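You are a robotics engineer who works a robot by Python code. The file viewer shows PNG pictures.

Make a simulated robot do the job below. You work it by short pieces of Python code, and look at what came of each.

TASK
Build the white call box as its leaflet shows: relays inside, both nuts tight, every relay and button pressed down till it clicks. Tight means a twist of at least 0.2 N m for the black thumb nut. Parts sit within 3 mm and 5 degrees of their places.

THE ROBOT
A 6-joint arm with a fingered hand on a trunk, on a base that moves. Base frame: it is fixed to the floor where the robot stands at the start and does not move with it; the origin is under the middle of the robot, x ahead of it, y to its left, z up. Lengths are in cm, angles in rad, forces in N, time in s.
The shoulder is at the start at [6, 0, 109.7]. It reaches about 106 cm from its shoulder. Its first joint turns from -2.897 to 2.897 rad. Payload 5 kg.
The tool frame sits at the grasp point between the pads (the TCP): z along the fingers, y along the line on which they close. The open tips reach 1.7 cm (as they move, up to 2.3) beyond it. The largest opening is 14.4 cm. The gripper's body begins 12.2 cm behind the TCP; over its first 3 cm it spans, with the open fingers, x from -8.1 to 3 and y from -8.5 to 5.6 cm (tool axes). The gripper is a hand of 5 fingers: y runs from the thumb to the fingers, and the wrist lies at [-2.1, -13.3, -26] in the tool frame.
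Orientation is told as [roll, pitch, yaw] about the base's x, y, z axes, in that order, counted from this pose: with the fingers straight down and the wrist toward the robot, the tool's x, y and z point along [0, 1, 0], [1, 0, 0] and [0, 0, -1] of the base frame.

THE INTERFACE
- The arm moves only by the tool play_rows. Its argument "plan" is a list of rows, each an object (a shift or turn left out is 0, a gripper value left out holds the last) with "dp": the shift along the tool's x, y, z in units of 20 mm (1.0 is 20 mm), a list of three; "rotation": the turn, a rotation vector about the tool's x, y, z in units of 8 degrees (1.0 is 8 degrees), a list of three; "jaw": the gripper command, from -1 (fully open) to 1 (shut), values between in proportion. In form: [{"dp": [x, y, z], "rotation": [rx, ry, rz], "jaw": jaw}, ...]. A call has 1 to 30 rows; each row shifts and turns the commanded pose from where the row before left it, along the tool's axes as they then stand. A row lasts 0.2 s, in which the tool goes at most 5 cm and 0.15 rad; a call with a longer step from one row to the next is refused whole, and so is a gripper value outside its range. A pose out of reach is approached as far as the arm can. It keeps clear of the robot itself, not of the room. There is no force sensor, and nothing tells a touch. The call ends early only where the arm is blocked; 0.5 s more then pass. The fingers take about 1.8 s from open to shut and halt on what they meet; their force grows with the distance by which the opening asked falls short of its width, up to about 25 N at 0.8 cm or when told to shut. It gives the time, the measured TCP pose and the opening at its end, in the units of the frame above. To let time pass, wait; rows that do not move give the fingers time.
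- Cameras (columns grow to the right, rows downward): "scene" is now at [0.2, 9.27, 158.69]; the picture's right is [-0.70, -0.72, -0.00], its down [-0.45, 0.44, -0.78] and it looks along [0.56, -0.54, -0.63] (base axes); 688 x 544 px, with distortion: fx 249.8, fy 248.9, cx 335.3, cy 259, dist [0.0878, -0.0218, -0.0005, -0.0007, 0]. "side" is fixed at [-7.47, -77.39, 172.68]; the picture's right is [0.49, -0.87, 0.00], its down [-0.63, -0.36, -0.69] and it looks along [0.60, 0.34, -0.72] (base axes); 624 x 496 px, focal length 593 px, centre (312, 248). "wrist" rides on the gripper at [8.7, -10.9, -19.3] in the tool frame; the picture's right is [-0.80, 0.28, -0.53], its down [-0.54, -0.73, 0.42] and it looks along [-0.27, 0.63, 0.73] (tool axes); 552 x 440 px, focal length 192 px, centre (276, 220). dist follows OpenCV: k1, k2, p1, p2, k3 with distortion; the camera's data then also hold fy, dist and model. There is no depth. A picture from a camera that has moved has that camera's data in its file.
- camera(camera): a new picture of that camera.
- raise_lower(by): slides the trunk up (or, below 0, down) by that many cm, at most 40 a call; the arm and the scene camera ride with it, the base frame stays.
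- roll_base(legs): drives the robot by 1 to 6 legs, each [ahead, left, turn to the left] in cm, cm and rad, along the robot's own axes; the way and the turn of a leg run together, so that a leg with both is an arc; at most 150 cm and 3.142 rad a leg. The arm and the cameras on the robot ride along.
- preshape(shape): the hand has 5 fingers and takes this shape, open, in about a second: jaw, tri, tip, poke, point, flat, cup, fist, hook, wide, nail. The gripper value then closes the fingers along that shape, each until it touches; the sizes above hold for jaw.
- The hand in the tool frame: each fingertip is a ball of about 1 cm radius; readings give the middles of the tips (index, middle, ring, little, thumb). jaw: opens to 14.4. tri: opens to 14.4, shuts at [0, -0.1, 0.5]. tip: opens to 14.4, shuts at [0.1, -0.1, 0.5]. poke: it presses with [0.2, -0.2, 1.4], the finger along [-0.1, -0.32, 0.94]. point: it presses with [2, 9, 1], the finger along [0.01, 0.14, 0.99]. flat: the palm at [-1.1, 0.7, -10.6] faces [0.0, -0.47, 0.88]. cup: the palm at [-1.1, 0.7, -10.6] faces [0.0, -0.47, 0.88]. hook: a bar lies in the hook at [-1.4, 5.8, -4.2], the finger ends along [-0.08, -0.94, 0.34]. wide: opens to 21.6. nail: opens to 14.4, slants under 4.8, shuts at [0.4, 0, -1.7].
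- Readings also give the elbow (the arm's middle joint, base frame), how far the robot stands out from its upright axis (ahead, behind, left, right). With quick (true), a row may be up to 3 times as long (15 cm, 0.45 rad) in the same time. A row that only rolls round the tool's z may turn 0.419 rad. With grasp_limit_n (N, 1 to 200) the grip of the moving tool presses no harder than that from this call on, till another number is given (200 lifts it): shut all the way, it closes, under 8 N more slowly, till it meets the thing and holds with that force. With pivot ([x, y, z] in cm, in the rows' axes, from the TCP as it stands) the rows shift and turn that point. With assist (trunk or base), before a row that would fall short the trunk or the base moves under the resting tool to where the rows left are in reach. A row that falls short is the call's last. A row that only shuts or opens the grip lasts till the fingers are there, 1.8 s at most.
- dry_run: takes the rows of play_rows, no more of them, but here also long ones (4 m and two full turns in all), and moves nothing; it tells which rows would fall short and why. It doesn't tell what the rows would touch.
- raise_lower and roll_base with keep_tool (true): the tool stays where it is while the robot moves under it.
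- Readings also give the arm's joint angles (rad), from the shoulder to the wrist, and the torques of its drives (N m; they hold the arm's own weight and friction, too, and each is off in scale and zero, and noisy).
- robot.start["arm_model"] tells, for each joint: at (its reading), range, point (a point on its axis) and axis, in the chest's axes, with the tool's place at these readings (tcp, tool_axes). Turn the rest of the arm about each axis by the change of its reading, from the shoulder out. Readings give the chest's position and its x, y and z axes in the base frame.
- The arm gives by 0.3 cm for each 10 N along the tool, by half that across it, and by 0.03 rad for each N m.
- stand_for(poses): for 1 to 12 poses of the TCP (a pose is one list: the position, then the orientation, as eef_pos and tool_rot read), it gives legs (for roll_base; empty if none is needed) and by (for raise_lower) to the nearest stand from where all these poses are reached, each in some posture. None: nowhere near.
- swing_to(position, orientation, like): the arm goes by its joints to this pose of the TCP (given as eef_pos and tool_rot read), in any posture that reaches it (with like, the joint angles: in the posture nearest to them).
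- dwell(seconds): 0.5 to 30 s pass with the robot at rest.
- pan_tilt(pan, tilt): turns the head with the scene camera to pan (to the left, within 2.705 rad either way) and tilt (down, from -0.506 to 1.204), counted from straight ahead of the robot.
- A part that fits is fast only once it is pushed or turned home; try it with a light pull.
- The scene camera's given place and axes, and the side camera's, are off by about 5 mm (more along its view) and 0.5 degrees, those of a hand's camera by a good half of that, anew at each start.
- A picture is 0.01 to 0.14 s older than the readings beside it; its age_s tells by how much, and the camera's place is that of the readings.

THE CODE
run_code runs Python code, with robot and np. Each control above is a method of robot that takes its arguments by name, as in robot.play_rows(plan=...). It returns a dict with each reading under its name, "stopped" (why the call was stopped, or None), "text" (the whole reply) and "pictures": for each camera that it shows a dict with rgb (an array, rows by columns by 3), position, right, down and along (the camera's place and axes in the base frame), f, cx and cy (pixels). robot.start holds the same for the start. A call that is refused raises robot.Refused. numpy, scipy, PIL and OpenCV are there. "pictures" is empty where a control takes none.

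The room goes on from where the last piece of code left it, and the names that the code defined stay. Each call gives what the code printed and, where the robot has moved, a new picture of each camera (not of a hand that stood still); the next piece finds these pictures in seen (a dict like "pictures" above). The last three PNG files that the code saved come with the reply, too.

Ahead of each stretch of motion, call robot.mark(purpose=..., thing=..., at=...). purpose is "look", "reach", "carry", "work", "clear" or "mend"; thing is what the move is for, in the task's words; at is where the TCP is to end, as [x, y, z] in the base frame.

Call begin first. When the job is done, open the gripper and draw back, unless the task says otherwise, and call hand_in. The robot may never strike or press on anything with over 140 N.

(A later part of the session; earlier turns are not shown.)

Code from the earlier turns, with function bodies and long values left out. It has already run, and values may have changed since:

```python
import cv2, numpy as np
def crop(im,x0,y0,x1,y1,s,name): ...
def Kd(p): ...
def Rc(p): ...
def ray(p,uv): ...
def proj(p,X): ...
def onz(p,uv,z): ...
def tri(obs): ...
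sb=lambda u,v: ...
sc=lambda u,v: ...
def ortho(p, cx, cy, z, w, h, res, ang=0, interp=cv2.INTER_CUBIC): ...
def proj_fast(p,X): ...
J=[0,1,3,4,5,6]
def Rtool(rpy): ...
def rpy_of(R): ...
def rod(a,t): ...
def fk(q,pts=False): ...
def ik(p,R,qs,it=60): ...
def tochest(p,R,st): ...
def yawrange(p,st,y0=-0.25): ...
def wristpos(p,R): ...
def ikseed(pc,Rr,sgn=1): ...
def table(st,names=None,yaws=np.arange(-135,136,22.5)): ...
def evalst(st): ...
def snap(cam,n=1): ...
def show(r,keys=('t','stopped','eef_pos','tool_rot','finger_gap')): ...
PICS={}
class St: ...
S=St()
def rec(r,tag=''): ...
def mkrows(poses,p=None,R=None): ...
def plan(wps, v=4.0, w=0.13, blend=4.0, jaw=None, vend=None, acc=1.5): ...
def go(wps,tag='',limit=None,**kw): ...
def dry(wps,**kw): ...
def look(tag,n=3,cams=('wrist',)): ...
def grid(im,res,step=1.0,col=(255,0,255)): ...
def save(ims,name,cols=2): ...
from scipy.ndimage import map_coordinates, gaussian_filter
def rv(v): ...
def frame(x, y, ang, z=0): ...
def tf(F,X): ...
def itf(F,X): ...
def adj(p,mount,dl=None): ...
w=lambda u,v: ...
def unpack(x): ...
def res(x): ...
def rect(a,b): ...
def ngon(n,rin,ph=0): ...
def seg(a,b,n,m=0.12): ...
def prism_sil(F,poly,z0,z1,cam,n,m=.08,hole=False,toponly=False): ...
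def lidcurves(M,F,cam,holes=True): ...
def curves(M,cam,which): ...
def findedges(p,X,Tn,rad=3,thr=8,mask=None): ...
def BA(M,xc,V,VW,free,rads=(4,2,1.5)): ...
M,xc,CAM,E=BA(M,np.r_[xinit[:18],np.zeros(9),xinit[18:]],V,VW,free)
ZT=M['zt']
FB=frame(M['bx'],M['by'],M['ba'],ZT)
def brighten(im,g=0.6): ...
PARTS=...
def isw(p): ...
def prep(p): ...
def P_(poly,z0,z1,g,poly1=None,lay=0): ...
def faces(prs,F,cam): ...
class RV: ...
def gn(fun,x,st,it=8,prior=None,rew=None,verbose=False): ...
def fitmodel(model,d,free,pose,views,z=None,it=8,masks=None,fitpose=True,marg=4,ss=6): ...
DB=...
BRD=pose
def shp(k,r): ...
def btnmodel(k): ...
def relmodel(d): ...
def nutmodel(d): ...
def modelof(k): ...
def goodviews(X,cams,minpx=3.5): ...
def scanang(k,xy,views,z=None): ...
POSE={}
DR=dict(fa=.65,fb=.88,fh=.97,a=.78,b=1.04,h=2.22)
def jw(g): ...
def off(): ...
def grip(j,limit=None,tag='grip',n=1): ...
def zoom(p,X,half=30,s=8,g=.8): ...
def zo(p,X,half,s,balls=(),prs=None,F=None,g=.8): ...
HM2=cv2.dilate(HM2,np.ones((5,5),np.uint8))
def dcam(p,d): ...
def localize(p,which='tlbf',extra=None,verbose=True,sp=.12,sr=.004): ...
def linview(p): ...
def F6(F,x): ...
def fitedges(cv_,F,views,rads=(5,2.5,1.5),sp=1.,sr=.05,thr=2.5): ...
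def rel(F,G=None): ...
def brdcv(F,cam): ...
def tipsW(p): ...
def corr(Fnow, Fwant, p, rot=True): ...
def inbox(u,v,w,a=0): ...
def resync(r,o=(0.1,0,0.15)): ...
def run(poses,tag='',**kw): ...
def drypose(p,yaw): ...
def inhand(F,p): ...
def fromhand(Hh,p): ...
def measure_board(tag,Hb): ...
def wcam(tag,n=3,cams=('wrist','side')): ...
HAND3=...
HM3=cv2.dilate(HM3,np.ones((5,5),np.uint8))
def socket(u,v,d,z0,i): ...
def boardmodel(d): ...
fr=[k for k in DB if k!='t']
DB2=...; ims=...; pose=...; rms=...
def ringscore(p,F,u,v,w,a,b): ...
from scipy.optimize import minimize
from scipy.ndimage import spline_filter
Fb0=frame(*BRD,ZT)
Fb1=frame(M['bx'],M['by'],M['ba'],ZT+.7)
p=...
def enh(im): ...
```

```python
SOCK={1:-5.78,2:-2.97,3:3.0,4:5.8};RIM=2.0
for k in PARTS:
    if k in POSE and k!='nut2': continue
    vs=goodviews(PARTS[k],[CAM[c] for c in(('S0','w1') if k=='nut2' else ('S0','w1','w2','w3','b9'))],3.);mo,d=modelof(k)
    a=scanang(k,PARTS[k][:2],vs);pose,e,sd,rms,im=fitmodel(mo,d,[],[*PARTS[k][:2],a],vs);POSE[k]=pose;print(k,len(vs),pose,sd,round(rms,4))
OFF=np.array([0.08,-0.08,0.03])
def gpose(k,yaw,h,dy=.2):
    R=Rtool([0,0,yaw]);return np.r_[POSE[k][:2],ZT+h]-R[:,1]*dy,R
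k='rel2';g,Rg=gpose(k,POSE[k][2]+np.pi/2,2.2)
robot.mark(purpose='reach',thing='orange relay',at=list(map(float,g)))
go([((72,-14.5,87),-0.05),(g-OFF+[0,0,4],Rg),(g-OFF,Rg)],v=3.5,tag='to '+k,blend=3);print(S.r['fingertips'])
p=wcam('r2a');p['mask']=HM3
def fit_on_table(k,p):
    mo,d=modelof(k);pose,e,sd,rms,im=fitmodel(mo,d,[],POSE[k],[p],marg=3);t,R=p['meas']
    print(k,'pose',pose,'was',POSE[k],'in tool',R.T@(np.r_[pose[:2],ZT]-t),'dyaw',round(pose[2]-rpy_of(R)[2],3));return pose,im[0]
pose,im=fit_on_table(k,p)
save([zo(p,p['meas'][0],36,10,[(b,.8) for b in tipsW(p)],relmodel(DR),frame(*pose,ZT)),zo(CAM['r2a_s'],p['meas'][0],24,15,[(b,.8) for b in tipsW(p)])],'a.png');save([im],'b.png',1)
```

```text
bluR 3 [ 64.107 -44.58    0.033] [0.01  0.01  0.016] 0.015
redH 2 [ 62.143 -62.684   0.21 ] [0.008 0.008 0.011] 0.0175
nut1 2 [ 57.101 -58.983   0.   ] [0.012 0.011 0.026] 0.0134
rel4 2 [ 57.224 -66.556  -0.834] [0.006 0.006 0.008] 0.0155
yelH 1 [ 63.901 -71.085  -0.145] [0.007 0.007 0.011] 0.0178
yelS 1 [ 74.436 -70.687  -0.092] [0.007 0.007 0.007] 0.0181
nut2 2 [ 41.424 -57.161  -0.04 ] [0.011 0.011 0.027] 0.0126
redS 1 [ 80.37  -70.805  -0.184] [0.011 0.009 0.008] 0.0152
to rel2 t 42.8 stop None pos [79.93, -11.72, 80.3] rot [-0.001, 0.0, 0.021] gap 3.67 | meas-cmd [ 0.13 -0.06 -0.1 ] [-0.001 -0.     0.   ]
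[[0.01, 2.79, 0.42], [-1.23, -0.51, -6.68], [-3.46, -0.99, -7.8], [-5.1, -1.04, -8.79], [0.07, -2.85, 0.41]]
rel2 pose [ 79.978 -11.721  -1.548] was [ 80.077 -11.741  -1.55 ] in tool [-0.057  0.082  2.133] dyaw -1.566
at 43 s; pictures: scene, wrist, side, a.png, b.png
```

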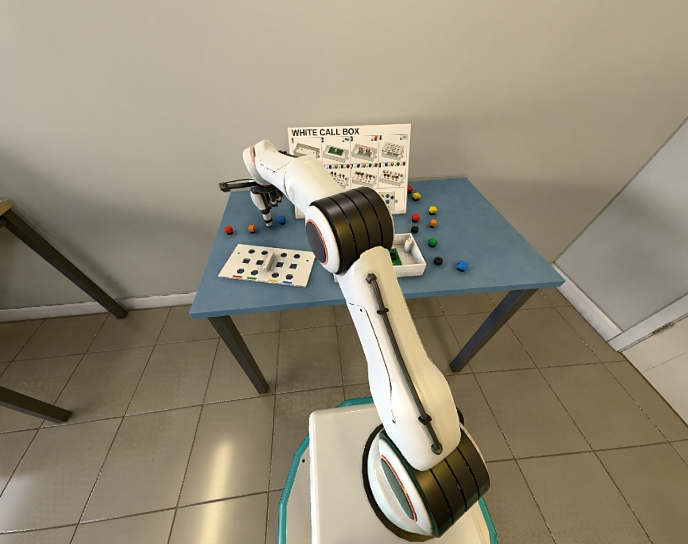

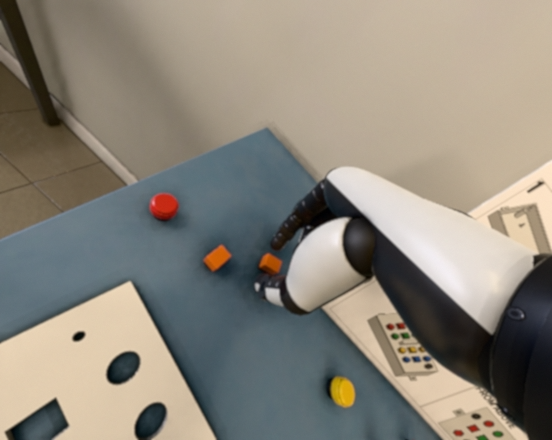

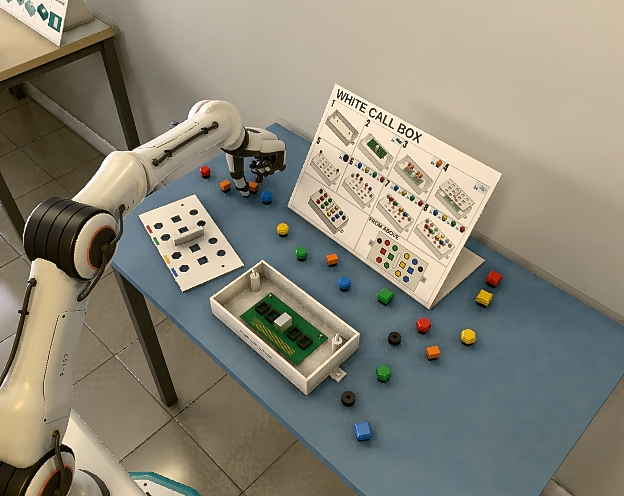

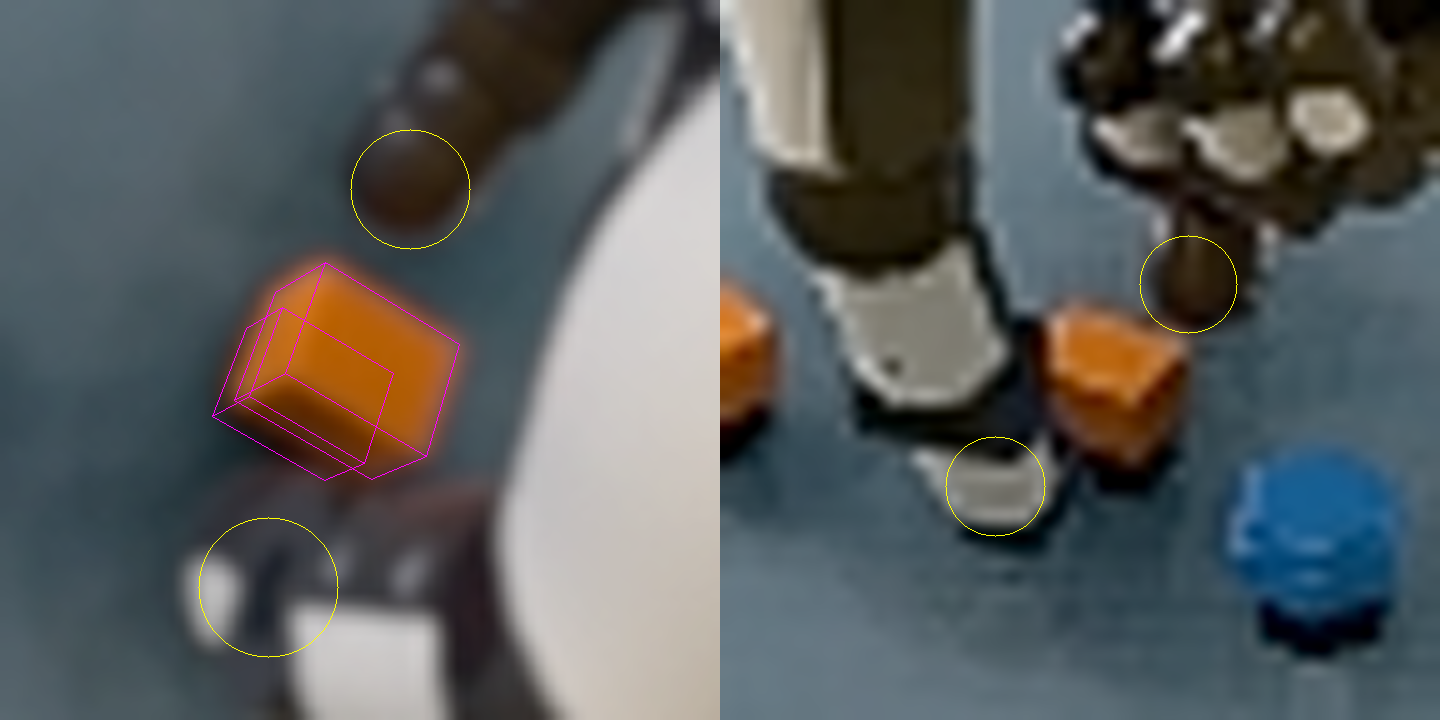

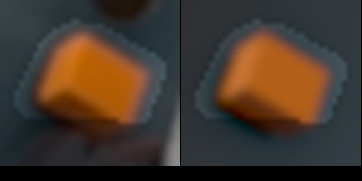

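```python
run([(S.p+[-.12,-.03,.1],S.R,jw(2.8)),(S.p+[-.12,-.03,.1],S.R,1)],'close',grasp_limit_n=10);print(S.r['fingertips'])
p1=wcam('r2b')
robot.mark(purpose='carry',thing='orange relay',at=list(map(float,tf(FB,[SOCK[1],0,5])[0])))
go([(S.p+[0,0,3],None),(S.p+[-5,-1.5,7],-0.1)],v=2,tag='lift',blend=2);print(S.r['fingertips'])
p2=wcam('r2c')
save([zo(p,p['meas'][0],36,10,[(b,r_) for b,r_ in zip(tipsW(p),(.75,1.25))]) for p in(p1,p2)]+[zo(CAM[t+'_s'],CAM[t]['meas'][0],24,15,[(b,r_) for b,r_ in zip(tipsW(CAM[t]),(.75,1.25))]) for t in('r2b','r2c')],'a.png')
```

```text
close t 44.7 stop None pos [79.82, -11.7, 80.53] rot [-0.001, 0.0, 0.021] gap 1.33 | meas-cmd [ 0.14 -0.01  0.03] [-0.001 -0.     0.   ]
[[0.16, 1.59, 0.51], [-1.25, -0.55, -7.5], [-3.53, -1.03, -8.47], [-5.1, -0.95, -9.37], [-0.04, -1.59, 0.34]]
lift t 46.5 stop None pos [74.73, -13.24, 87.58] rot [0.004, 0.005, -0.1] gap 1.28 | meas-cmd [ 0.05 -0.05  0.08] [ 0.004  0.005 -0.   ]
[[0.16, 1.65, 0.57], [-1.17, -0.22, -8.26], [-3.47, -0.68, -9.27], [-5.15, -0.83, -10.01], [0.09, -1.58, 0.44]]
at 47 s; pictures: scene, wrist, side, a.png
```

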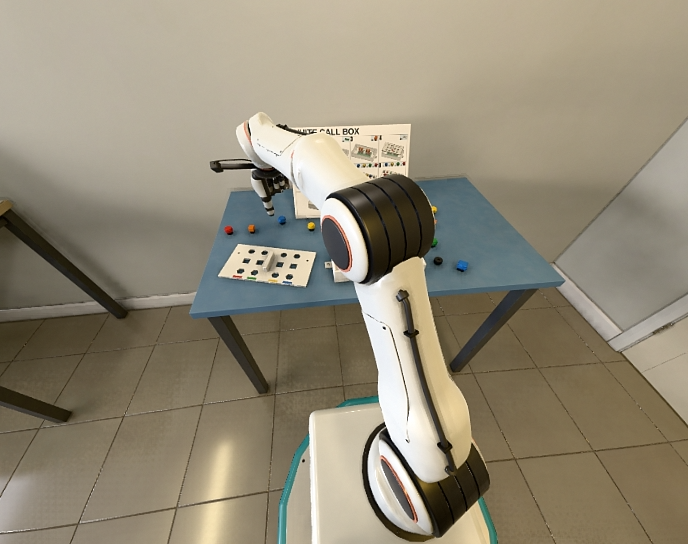

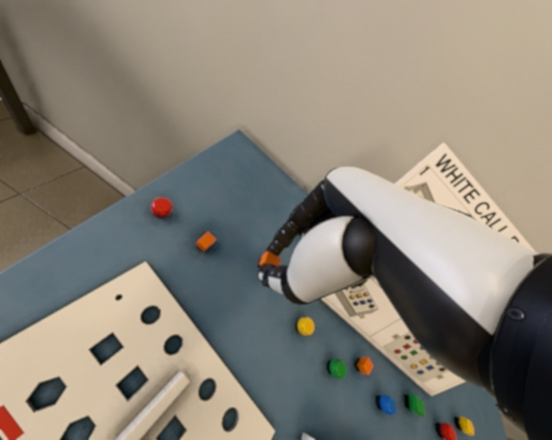

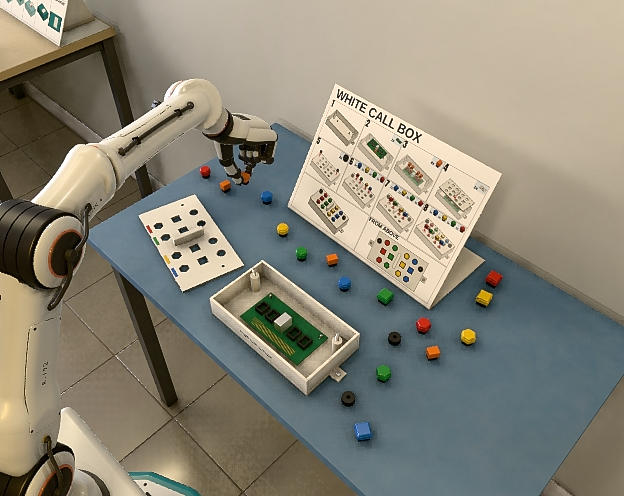

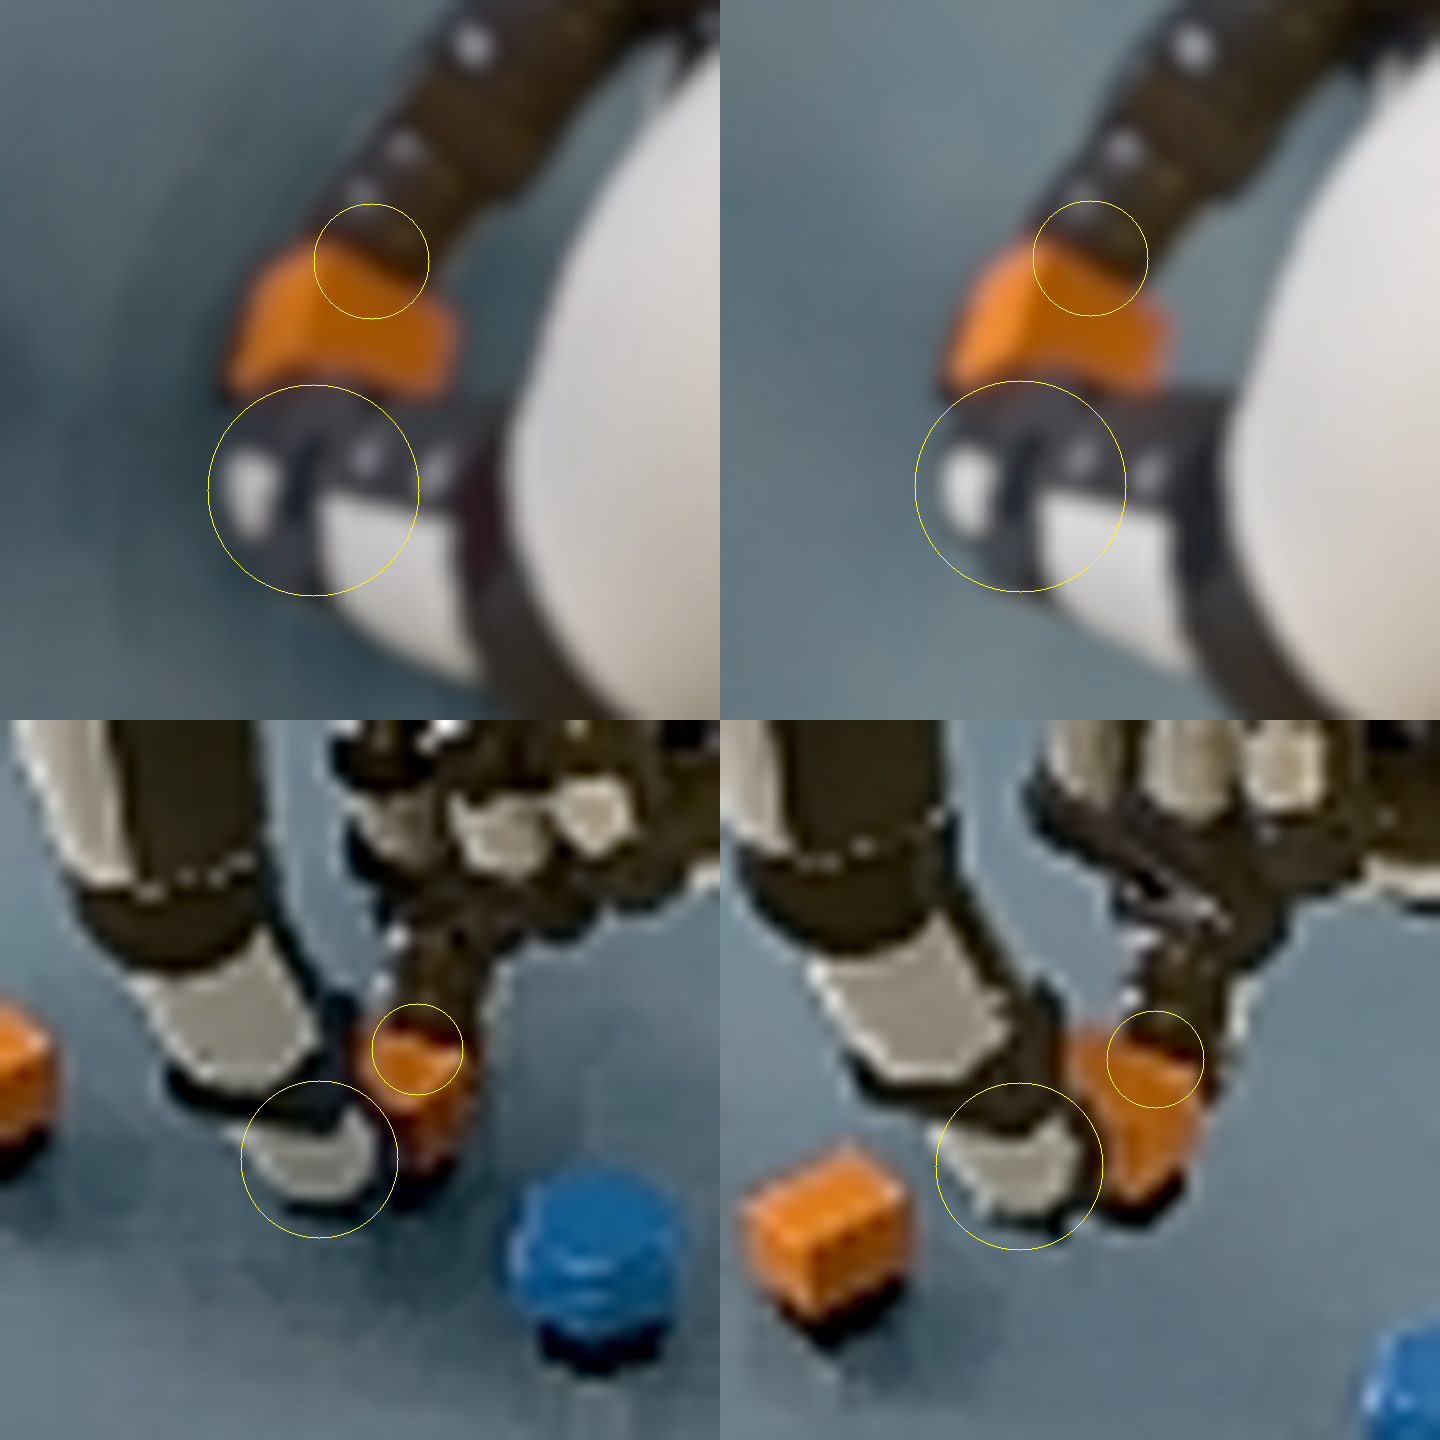

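```python
from scipy.ndimage import distance_transform_edt
class RV2(RV):
    def setbg(s,prs,F,d=2):
        fs=faces(prs,F,s.p['position']);m=np.zeros((s.h,s.w),np.uint8)
        for k,X in fs: cv2.fillPoly(m,[np.round((proj_fast(s.p,tf(F,X))-[s.x0,s.y0])*16).astype(np.int32)],1,8,4)
        d=d if isw(s.p) else 1
        m=cv2.dilate(m,cv2.getStructuringElement(cv2.MORPH_ELLIPSE,(2*d+1,2*d+1)))
        I=s.I.reshape(s.h,s.w,3).astype(np.float32);wt=(m==0).astype(np.float32);B=I.copy();done=m==0
        for sg in(1.,2.,4.,10.):
            den=cv2.GaussianBlur(wt,(0,0),sg);num=cv2.GaussianBlur(I*wt[...,None],(0,0),sg);k=(~done)&(den>(1e-2 if sg<10 else -1));B[k]=num[k]/(den[k,None]+1e-9);done|=k
        s.B=B.reshape(-1,3).astype(float)
    def res(s,prs,F,det=False):
        p=s.p;fs=faces(prs,F,p['position']);lab=np.zeros((s.h*s.ss,s.w*s.ss),np.uint8);keys={}
        uv=proj_fast(p,tf(F,np.vstack([f[1] for f in fs])));uv=np.round(((uv-[s.x0,s.y0]+.5)*s.ss-.5)*16).astype(np.int32);i=0
        for k,X in fs:
            cv2.fillPoly(lab,[uv[i:i+len(X)]],keys.setdefault(k,len(keys)+1),8,4);i+=len(X)
        L=len(keys)+1;C=(np.bincount(s.idx*L+lab.ravel(),minlength=s.h*s.w*L).reshape(s.h,s.w,L)/s.ss**2).astype(np.float32)
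        C=cv2.GaussianBlur(C,(0,0),s.sig).reshape(-1,L);bg=C[:,0:1]*s.B
        gs=sorted({k[0] for k in keys});G=np.stack([C[:,[v for k,v in keys.items() if k[0]==g]].sum(1) for g in gs],1)
        dark=[i for i,g in enumerate(gs) if g=='stem'];lam=np.r_[np.full(len(gs),1e-2),[300 if k[0]=='stem' else 1.5 for k in keys]];lam[dark]=300
        A=np.c_[G,C[:,1:]];w=(s.W*s.rw)[s.m,None];Aw=A[s.m]*w
        co=np.linalg.solve(Aw.T@Aw+np.diag(lam),Aw.T@((s.I-bg)[s.m]*w));mod=A@co+bg
        r=(mod-s.I)*s.W[:,None]
        if det: return r,mod
        return (r*s.rw[:,None])[s.m].ravel()*s.wt
def fingerballs(p):
    t,R=p.get('tcp',p['meas']);ix,th=p['tips'][0],p['tips'][4];o=[]
    for f in np.linspace(0,1,4): o.append((th+f*np.array([0,.0,-1.5]),1.25+.1*f))
    for f in np.linspace(0,1,8): o.append((th+[0,-.2,-1.5]+f*np.array([.3,-2.6,-4.5]),1.3+.6*f))
    for f in np.linspace(0,1,14): o.append((ix+[0,.15,0]+f*np.array([.3,2.6,-5.]),.75+.3*f))
    return [(t+R@c,r_) for c,r_ in o]
def fingermask(p,q,X):
    # mask in view q of the finger parts that are nearer to it than point X
    m=np.zeros(q['rgb'].shape[:2],np.uint8);a=Rc(q)[2];v=(X-q['position']);dX=np.linalg.norm(v);v/=dX
    for c,r_ in fingerballs(p):
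        if (c-q['position'])@v<dX-.3: cv2.circle(m,tuple((proj_fast(q,c)[0]*16).round().astype(int).tolist()),int(16*(r_*q['f']/((c-q['position'])@a)+(1.2 if isw(q) else .6))),1,-1,8,4)
    return m
def fitheld(k,F,p,ps=None,sp=(.5,.5,.3),sr=(.15,.15,.15),it=8,show='b.png'):
    mo,d=modelof(k);pr=mo(d);hc=1.0 if k[:3]=='nut' else 1.6
    def Fx(x): R=F[0]@rv(x[3:]);return (R,tf(F,[0,0,hc])[0]+F[0]@x[:3]-R@[0,0,hc])
    X=tf(F,[0,0,hc])[0];vs=[p]+([ps] if ps is not None else [])
    rs=[RV2(q,pr,F,marg=5 if isw(q) else 3,mask=fingermask(p,q,X)|q.get('xmask',0)) for q in vs];rs=[r for r in rs if r.ok];x=np.zeros(6)
    for r in rs: r.setbg(pr,F,4)
    fun=lambda x:np.concatenate([r.res(pr,Fx(x)) for r in rs]+[x/np.r_[sp,sr]*.1])
    st=[.04]*3+[.025]*3
    x,sd,rms=gn(fun,x,st,4)
    for j in range(2):
        for r in rs: r.setbg(pr,Fx(x),2);r.rew(pr,Fx(x),.08)
        x,sd,rms=gn(fun,x,st,4)
    Fn=Fx(x);Hh=inhand(Fn,p) if 'tcp' in p else inhand(Fn,{'tcp':p['meas']})
    print(k,'held: foot in tool',Hh[1].round(2),'up in tool',Hh[0][:,2].round(3),'sd',sd.round(3),'rms %.4f'%rms)
    if show:
        ims=[r.pic(pr,Fn,size=359) for r in rs]+[np.hstack([zo(q,X,20 if isw(q) else 15,9 if isw(q) else 12,(),pr,Fn),zoom(q,X,20 if isw(q) else 15,9 if isw(q) else 12)]) for q in vs]
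        save(ims,show)
    return Fn,Hh
H0=(Rtool([0,0,0]).T@frame(0,0,-np.pi/2)[0],np.array([0,.3,2.25]))
p=localize(CAM['r2c'],'tlf');CAM['r2c']=p
Fr,Hr=fitheld('rel2',fromhand(H0,p),p,CAM['r2c_s'],show='a.png')
Fr,Hr=fitheld('rel2',fromhand(H0,p),p,None)
```

```text
loc 171 med 0.11 [ 0.08  0.02 -0.  ] [-0.001 -0.001 -0.   ] 0.63
rel2 held: foot in tool [0.05 0.38 2.32] up in tool [-0.034 -0.    -0.999] sd [0.01  0.006 0.014 0.008 0.016 0.01 ] rms 0.0135
rel2 held: foot in tool [0.05 0.36 2.39] up in tool [-0.049  0.04  -0.998] sd [0.05  0.039 0.082 0.008 0.02  0.009] rms 0.0121
at 47 s; pictures: a.png, b.png
```

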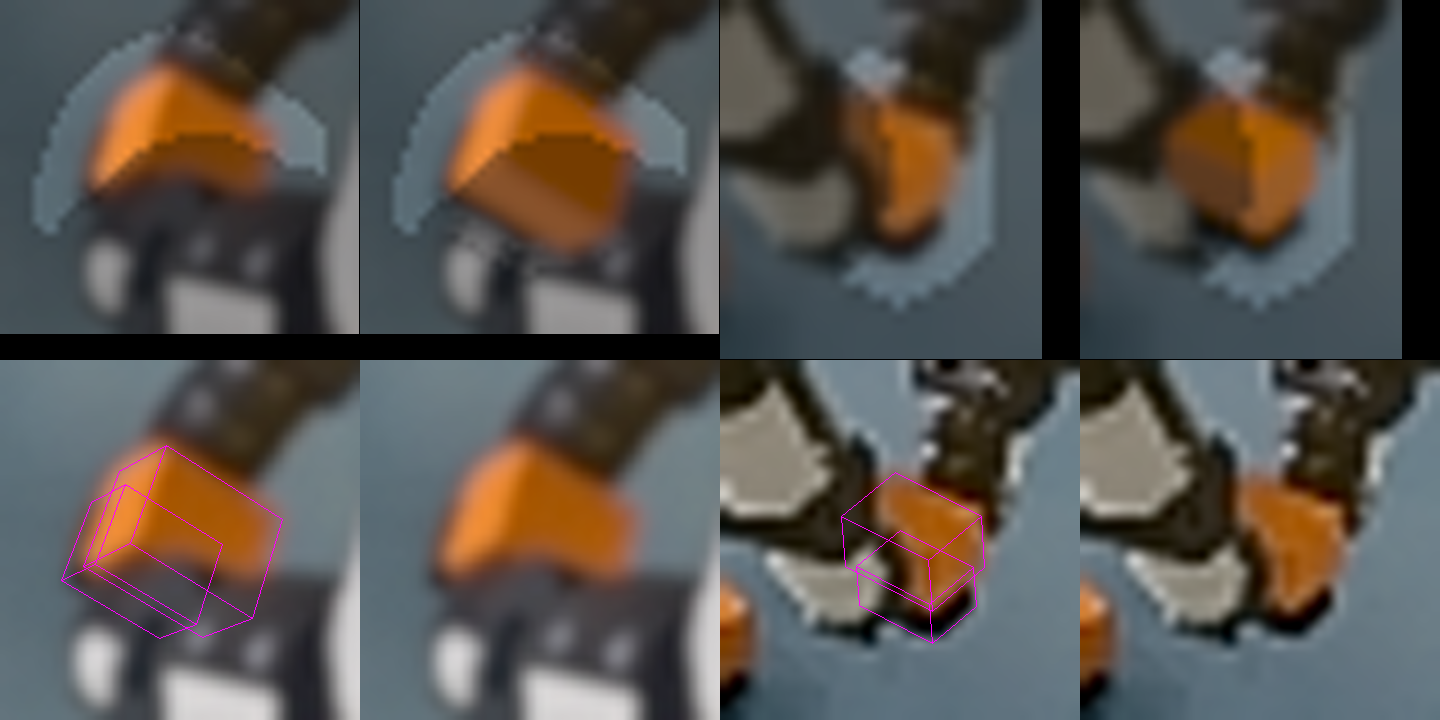

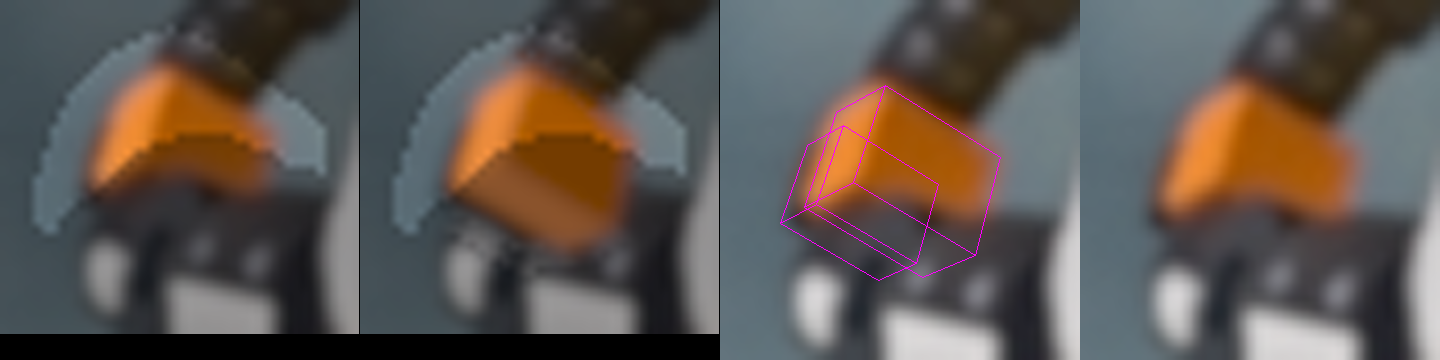

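```python
def fingerballs(p):
    t,R=p.get('tcp',p['meas']);ix,th=p['tips'][0],p['tips'][4];o=[]
    for f in np.linspace(0,1,4): o.append((th+f*np.array([0,-.2,-1.3]),1.2))
    for f in np.linspace(0,1,8): o.append((th+[0,-.35,-1.5]+f*np.array([.3,-2.6,-4.5]),1.2+.6*f))
    for f in np.linspace(0,1,14): o.append((ix+[0,.15,0]+f*np.array([.3,2.6,-5.]),.75+.3*f))
    return [(t+R@c,r_) for c,r_ in o]
Fr,Hr=fitheld('rel2',fromhand(H0,p),p,CAM['r2c_s'],show=None)
def toolfor(Fw,Hh): R=Fw[0]@Hh[0].T;return Fw[1]-R@Hh[1],R
Fw=inbox(SOCK[1],0,RIM+.6,np.pi);g,Rg=toolfor(Fw,Hr);print(g,rpy_of(Rg))
wp=[((60,-24,88),-1.0),(g-OFF+[0,0,5],Rg),(g-OFF,Rg)]
dry(wp,v=3.5,w=.145,blend=3)
```

```text
rel2 held: foot in tool [0.04 0.28 2.31] up in tool [-0.029  0.066 -0.997] sd [0.01  0.006 0.013 0.007 0.012 0.009] rms 0.0141
[ 50.594 -33.203  83.113] [-0.03  -0.066 -1.843]
17 every row is in reach
fingertips at the last pose, as now bent (base frame): [[50.3, -34.8, 82.7], [49.9, -32.1, 91.5], [47.8, -31.1, 92.5], [46.3, -30.4, 93.3], [51.1, -31.7, 82.7]]
at 47 s; pictures: scene, wrist, side
```

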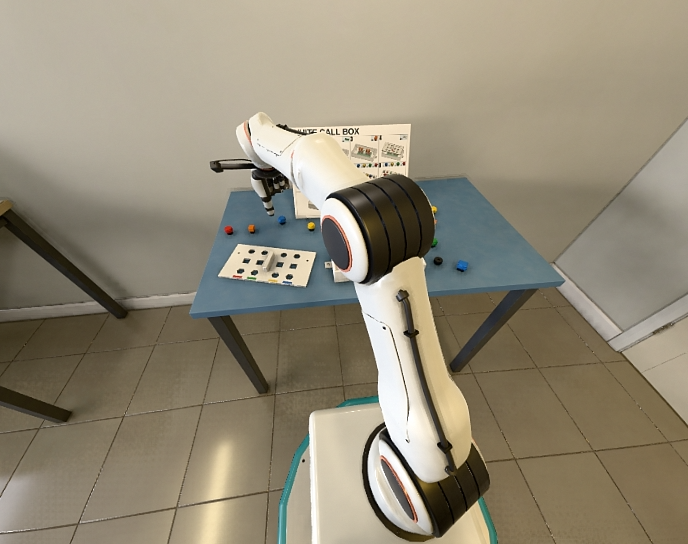

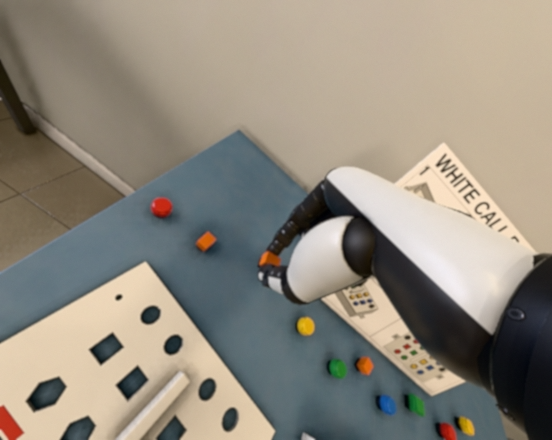

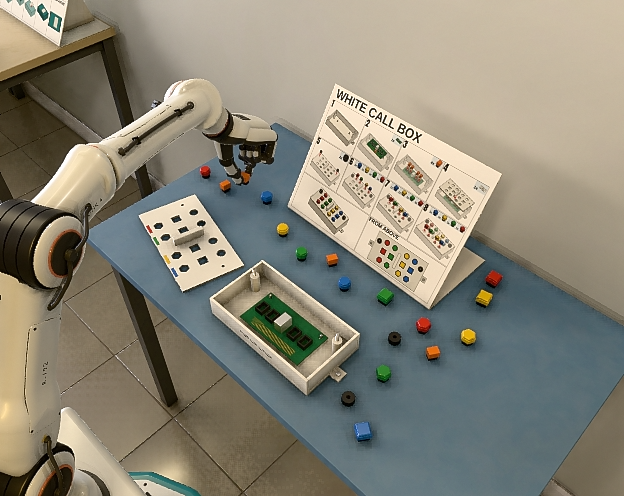

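```python
def settilt(Hh,up,foot=None):
    up=np.array(up,float);up/=np.linalg.norm(up);a=np.cross(Hh[0][:,2],up);return (rv(a)@Hh[0],Hh[1] if foot is None else np.array(foot,float))
Hr=settilt(Hr,[-.025,.025,-1],[.045,.33,2.32])
g,Rg=toolfor(Fw,Hr)
go([((60,-24,88),-1.0),(g-OFF+[0,0,5],Rg),(g-OFF,Rg)],v=3.5,w=.145,blend=3,tag='carry');print(S.r['fingertips'])
p=wcam('r2d');p['mask']=HM2;p=localize(p,'tlbf');CAM['r2d']=p
Fr,Hr2=fitheld('rel2',fromhand(Hr,p),p,None,sp=(.05,.05,.03),sr=(.02,.02,.02))
print('by old',rel(fromhand(Hr,p)),'by new',rel(Fr))
def sockpr(z=RIM): return [P_(rect(.8,1.05)+[u,0],z,z,'s') for u in SOCK.values()]
save([zo(p,p['tcp'][0],45,8,(),sockpr(),FB),zo(CAM['r2d_s'],p['tcp'][0],30,12,(),sockpr(),FB)],'a.png')
```

```text
carry t 50.1 stop None pos [50.56, -33.39, 83.36] rot [-0.024, -0.026, -1.846] gap 1.27 | meas-cmd [ 0.07 -0.23  0.25] [-0.001 -0.001 -0.002]
[[0.16, 1.65, 0.57], [-1.17, -0.22, -8.26], [-3.47, -0.68, -9.27], [-5.15, -0.83, -10.01], [0.09, -1.58, 0.44]]
loc 81 med 0.08 [-0.07 -0.05 -0.19] [ 0.002 -0.002  0.002] 0.49
rel2 held: foot in tool [0.04 0.36 2.32] up in tool [-0.029  0.03  -0.999] sd [0.014 0.01  0.014 0.009 0.01  0.009] rms 0.0156
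by old (array([-5.777, -0.056,  2.543]), array([ 0.002, -0.   , -3.14 ])) by new (array([-5.752, -0.056,  2.548]), array([-0.006,  0.006, -3.14 ]))
at 50 s; pictures: scene, wrist, side, b.png, a.png
```

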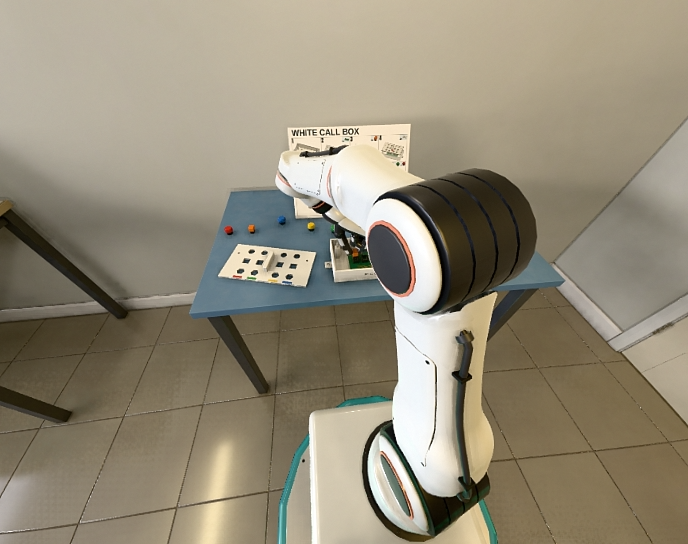

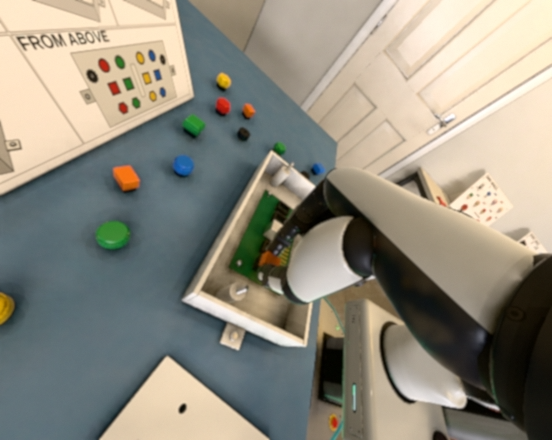

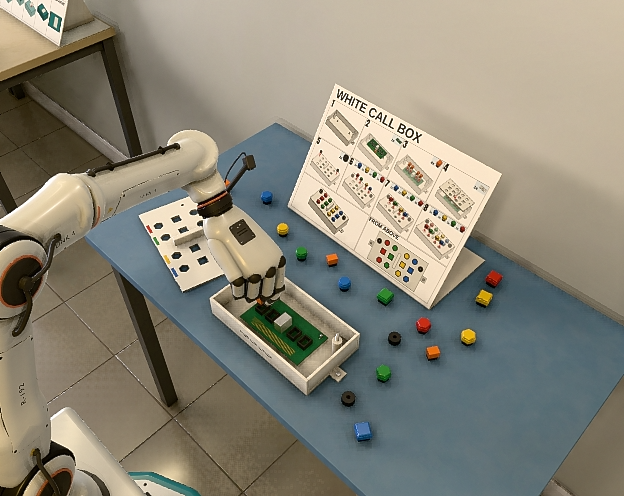

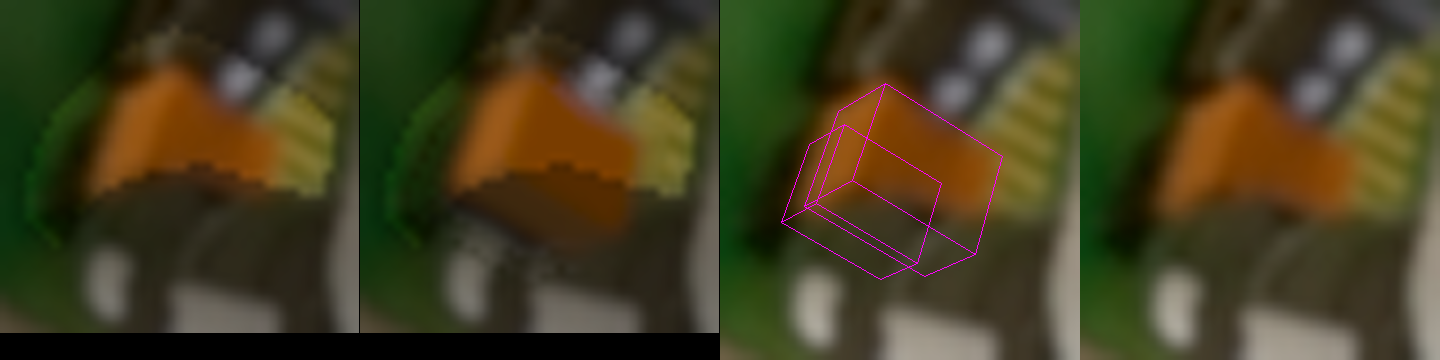

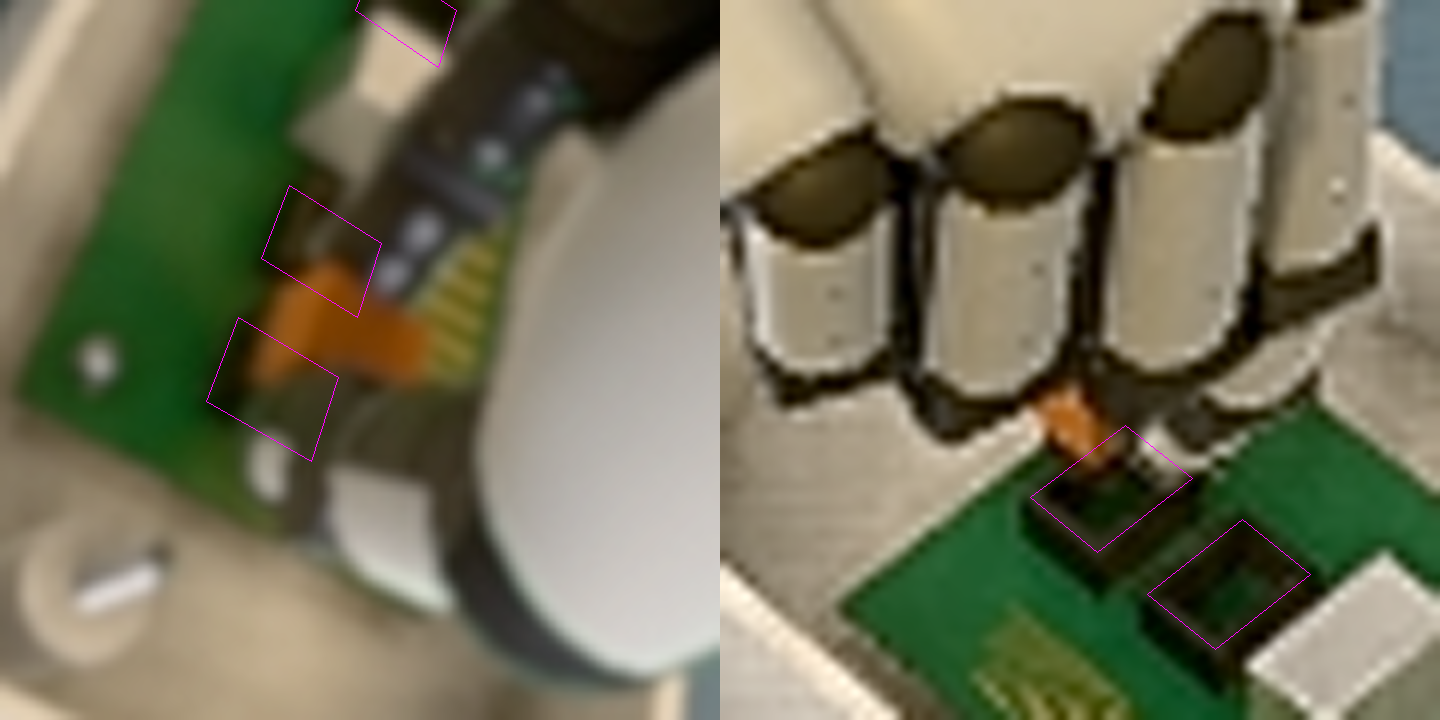

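```python
def wrench(r,r0):
    q=np.array(r['joint angles']);pc,R,P,A=fk(q,True);Rch=np.array(r['chest axes']).T
    Jv=np.cross(A,pc-P)/100;dt=(np.array(r['joint torques'])-r0['joint torques'])[J];w=1/np.array([1,1,.7,.3,.3,.15])
    F=np.linalg.lstsq(Jv*w[:,None],-dt*w,rcond=None)[0];return (Rch@F).round(1)
r0=S.r;pn=S.p+FB[0]@[-.02,.03,0]
run([(pn-[0,0,d],S.R,None) for d in(.25,.5,.7,.9,1.1,1.1)],'insert');print(S.r['fingertips'],'F',wrench(S.r,r0))
p=wcam('r2e');p['mask']=HM2;p=localize(p,'tlbf');CAM['r2e']=p
Fr,Hr2=fitheld('rel2',fromhand(Hr,p),p,None,sp=(.15,.15,.15),sr=(.05,.05,.05))
print('by old',rel(fromhand(Hr,p)),'by new',rel(Fr))
save([zo(p,p['tcp'][0],45,8,(),sockpr(),FB),zo(CAM['r2e_s'],p['tcp'][0],30,12,(),sockpr(),FB)],'a.png')
crop(PICS['r2d']['rgb'],0,0,210,160,6,'c.png')
```

```text
insert t 51.4 stop None pos [50.65, -33.26, 82.73] rot [-0.02, -0.026, -1.843] gap 1.35 | meas-cmd [ 0.13 -0.11  0.72] [-0.002 -0.005  0.001]
[[0.26, 1.64, 0.42], [-1.17, -0.22, -8.26], [-3.47, -0.68, -9.27], [-5.15, -0.83, -10.01], [0.09, -1.58, 0.44]] F [-1.   0.4 11.8]
loc 85 med 0.09 [ 0.03 -0.07 -0.08] [ 0.001 -0.002  0.002] 0.48
rel2 held: foot in tool [0.09 0.41 2.24] up in tool [-0.074  0.016 -0.997] sd [0.033 0.03  0.057 0.015 0.02  0.014] rms 0.0149
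by old (array([-5.815,  0.025,  2.083]), array([ 0.002,  0.007, -3.139])) by new (array([-5.74 ,  0.074,  2.165]), array([ 0.017,  0.083, -3.14 ]))
at 51 s; pictures: scene, wrist, side, b.png, a.png, c.png
```

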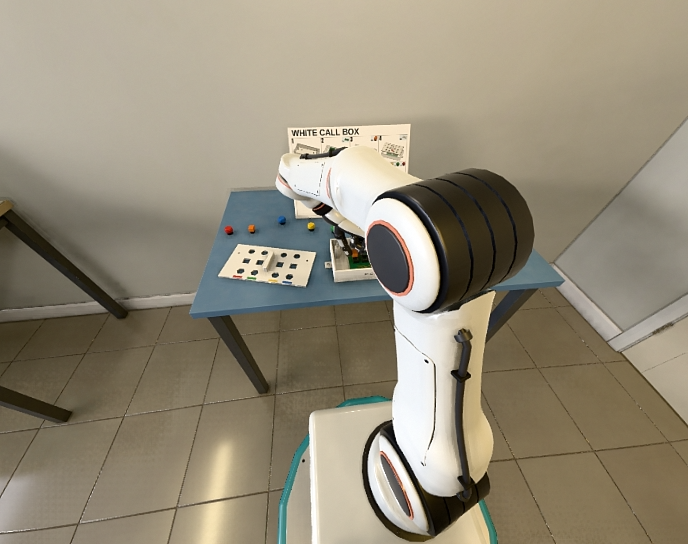

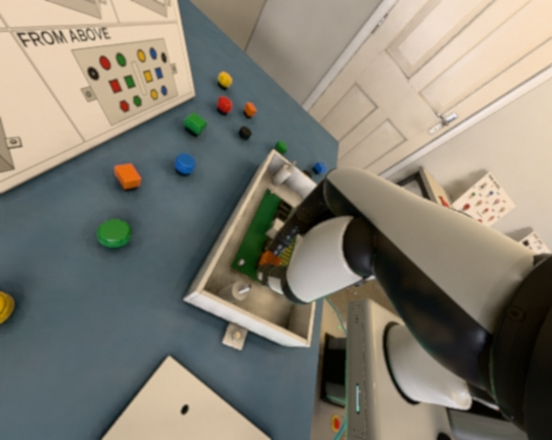

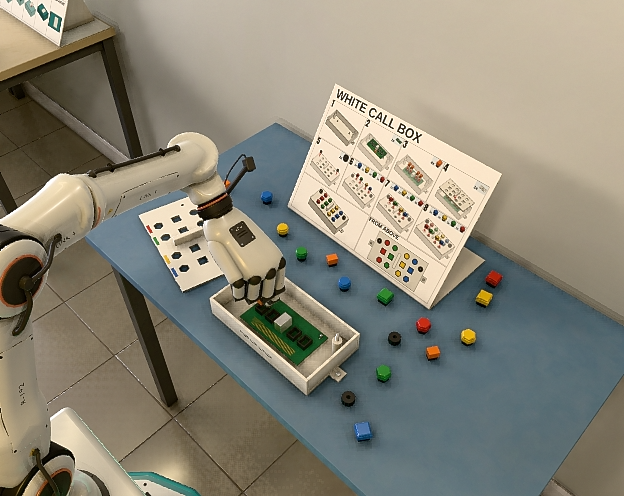

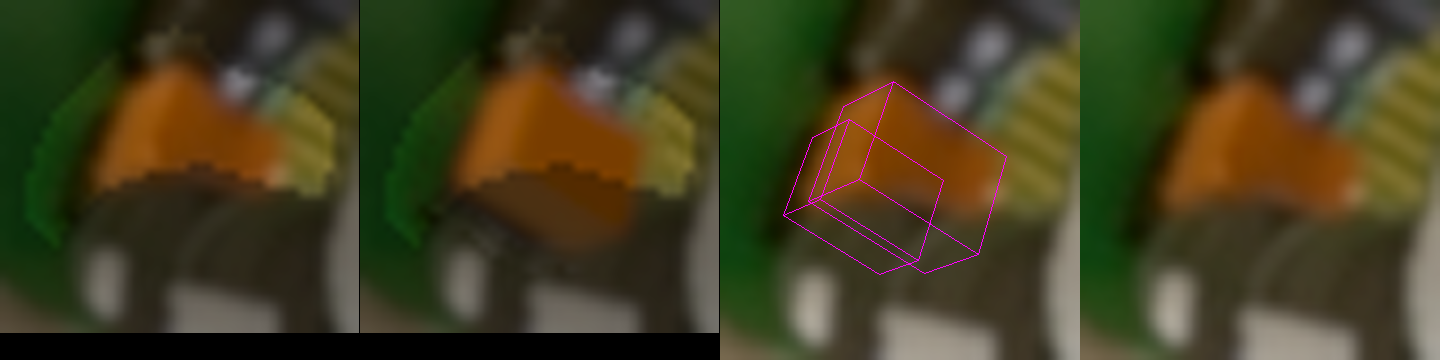

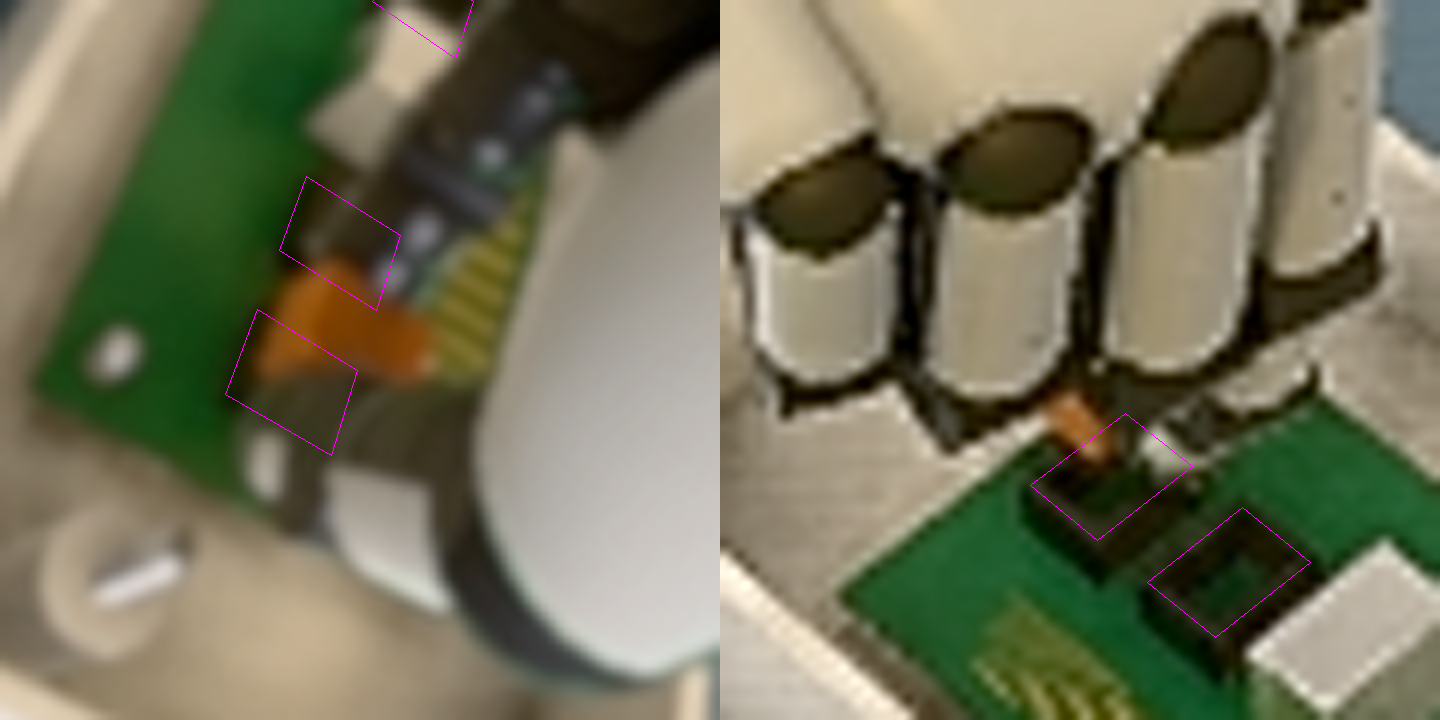

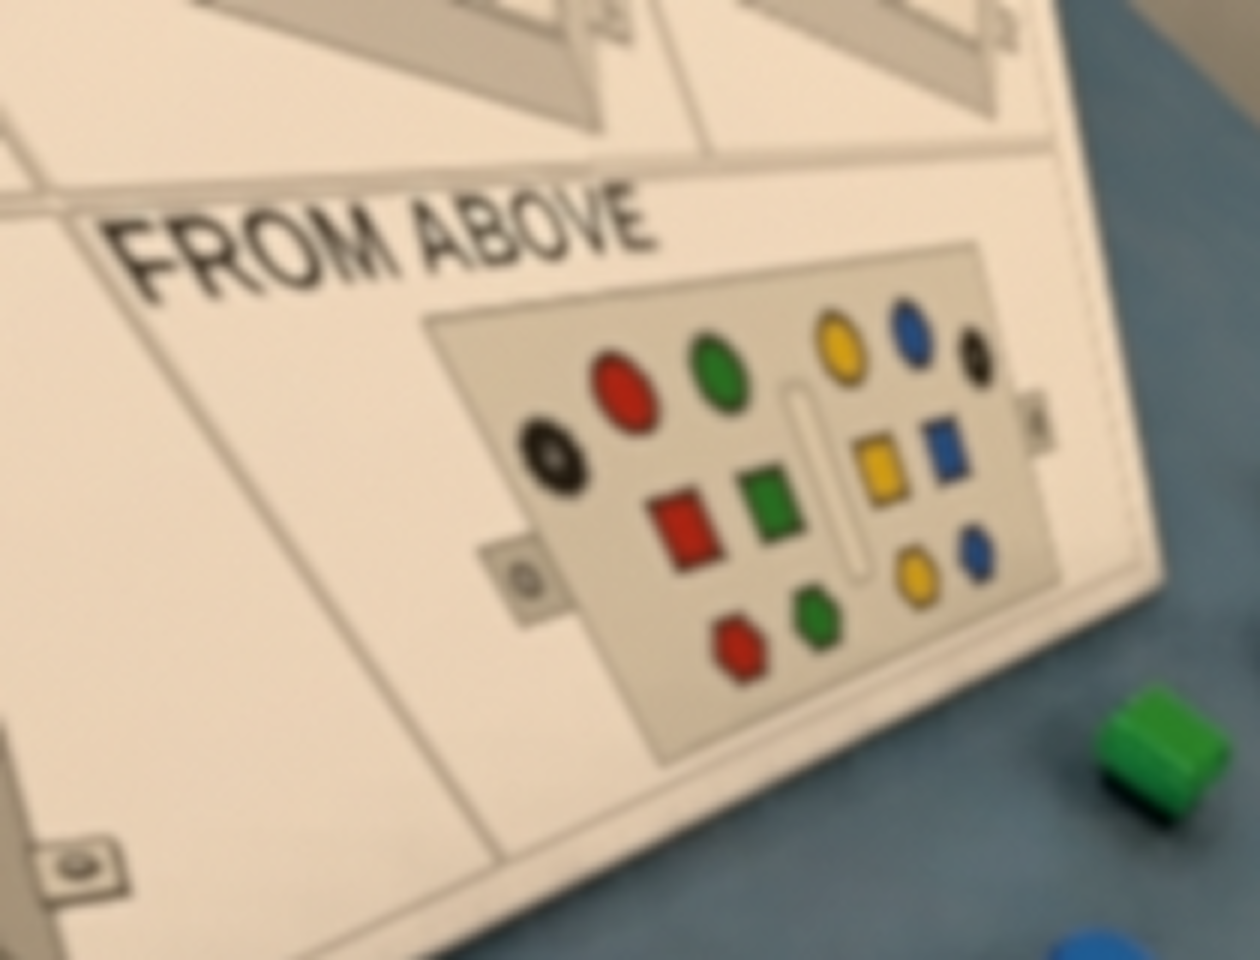

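```python
ims=[]
for t,Fx in(('r2d',fromhand(Hr,CAM['r2d'])),('r2e',Fr)):
    q=CAM[t+'_s'];X=tf(FB,[SOCK[1],0,2.5])[0]
    ims+=[zoom(q,X,14,20,.5),zo(q,X,14,20,(),relmodel(DR),Fx,g=.5)]
q=CAM['b9_s'];ims+=[zoom(q,X,14,20,.5),zo(q,X,14,20,(),sockpr()+sockpr(.86),FB,g=.5)]
save(ims,'a.png',2)
sc1=snap('scene',4);crop(brighten(sc1['rgb'],.7),330,220,390,280,14,'b.png')
```

```text
at 51 s; pictures: a.png, b.png
```

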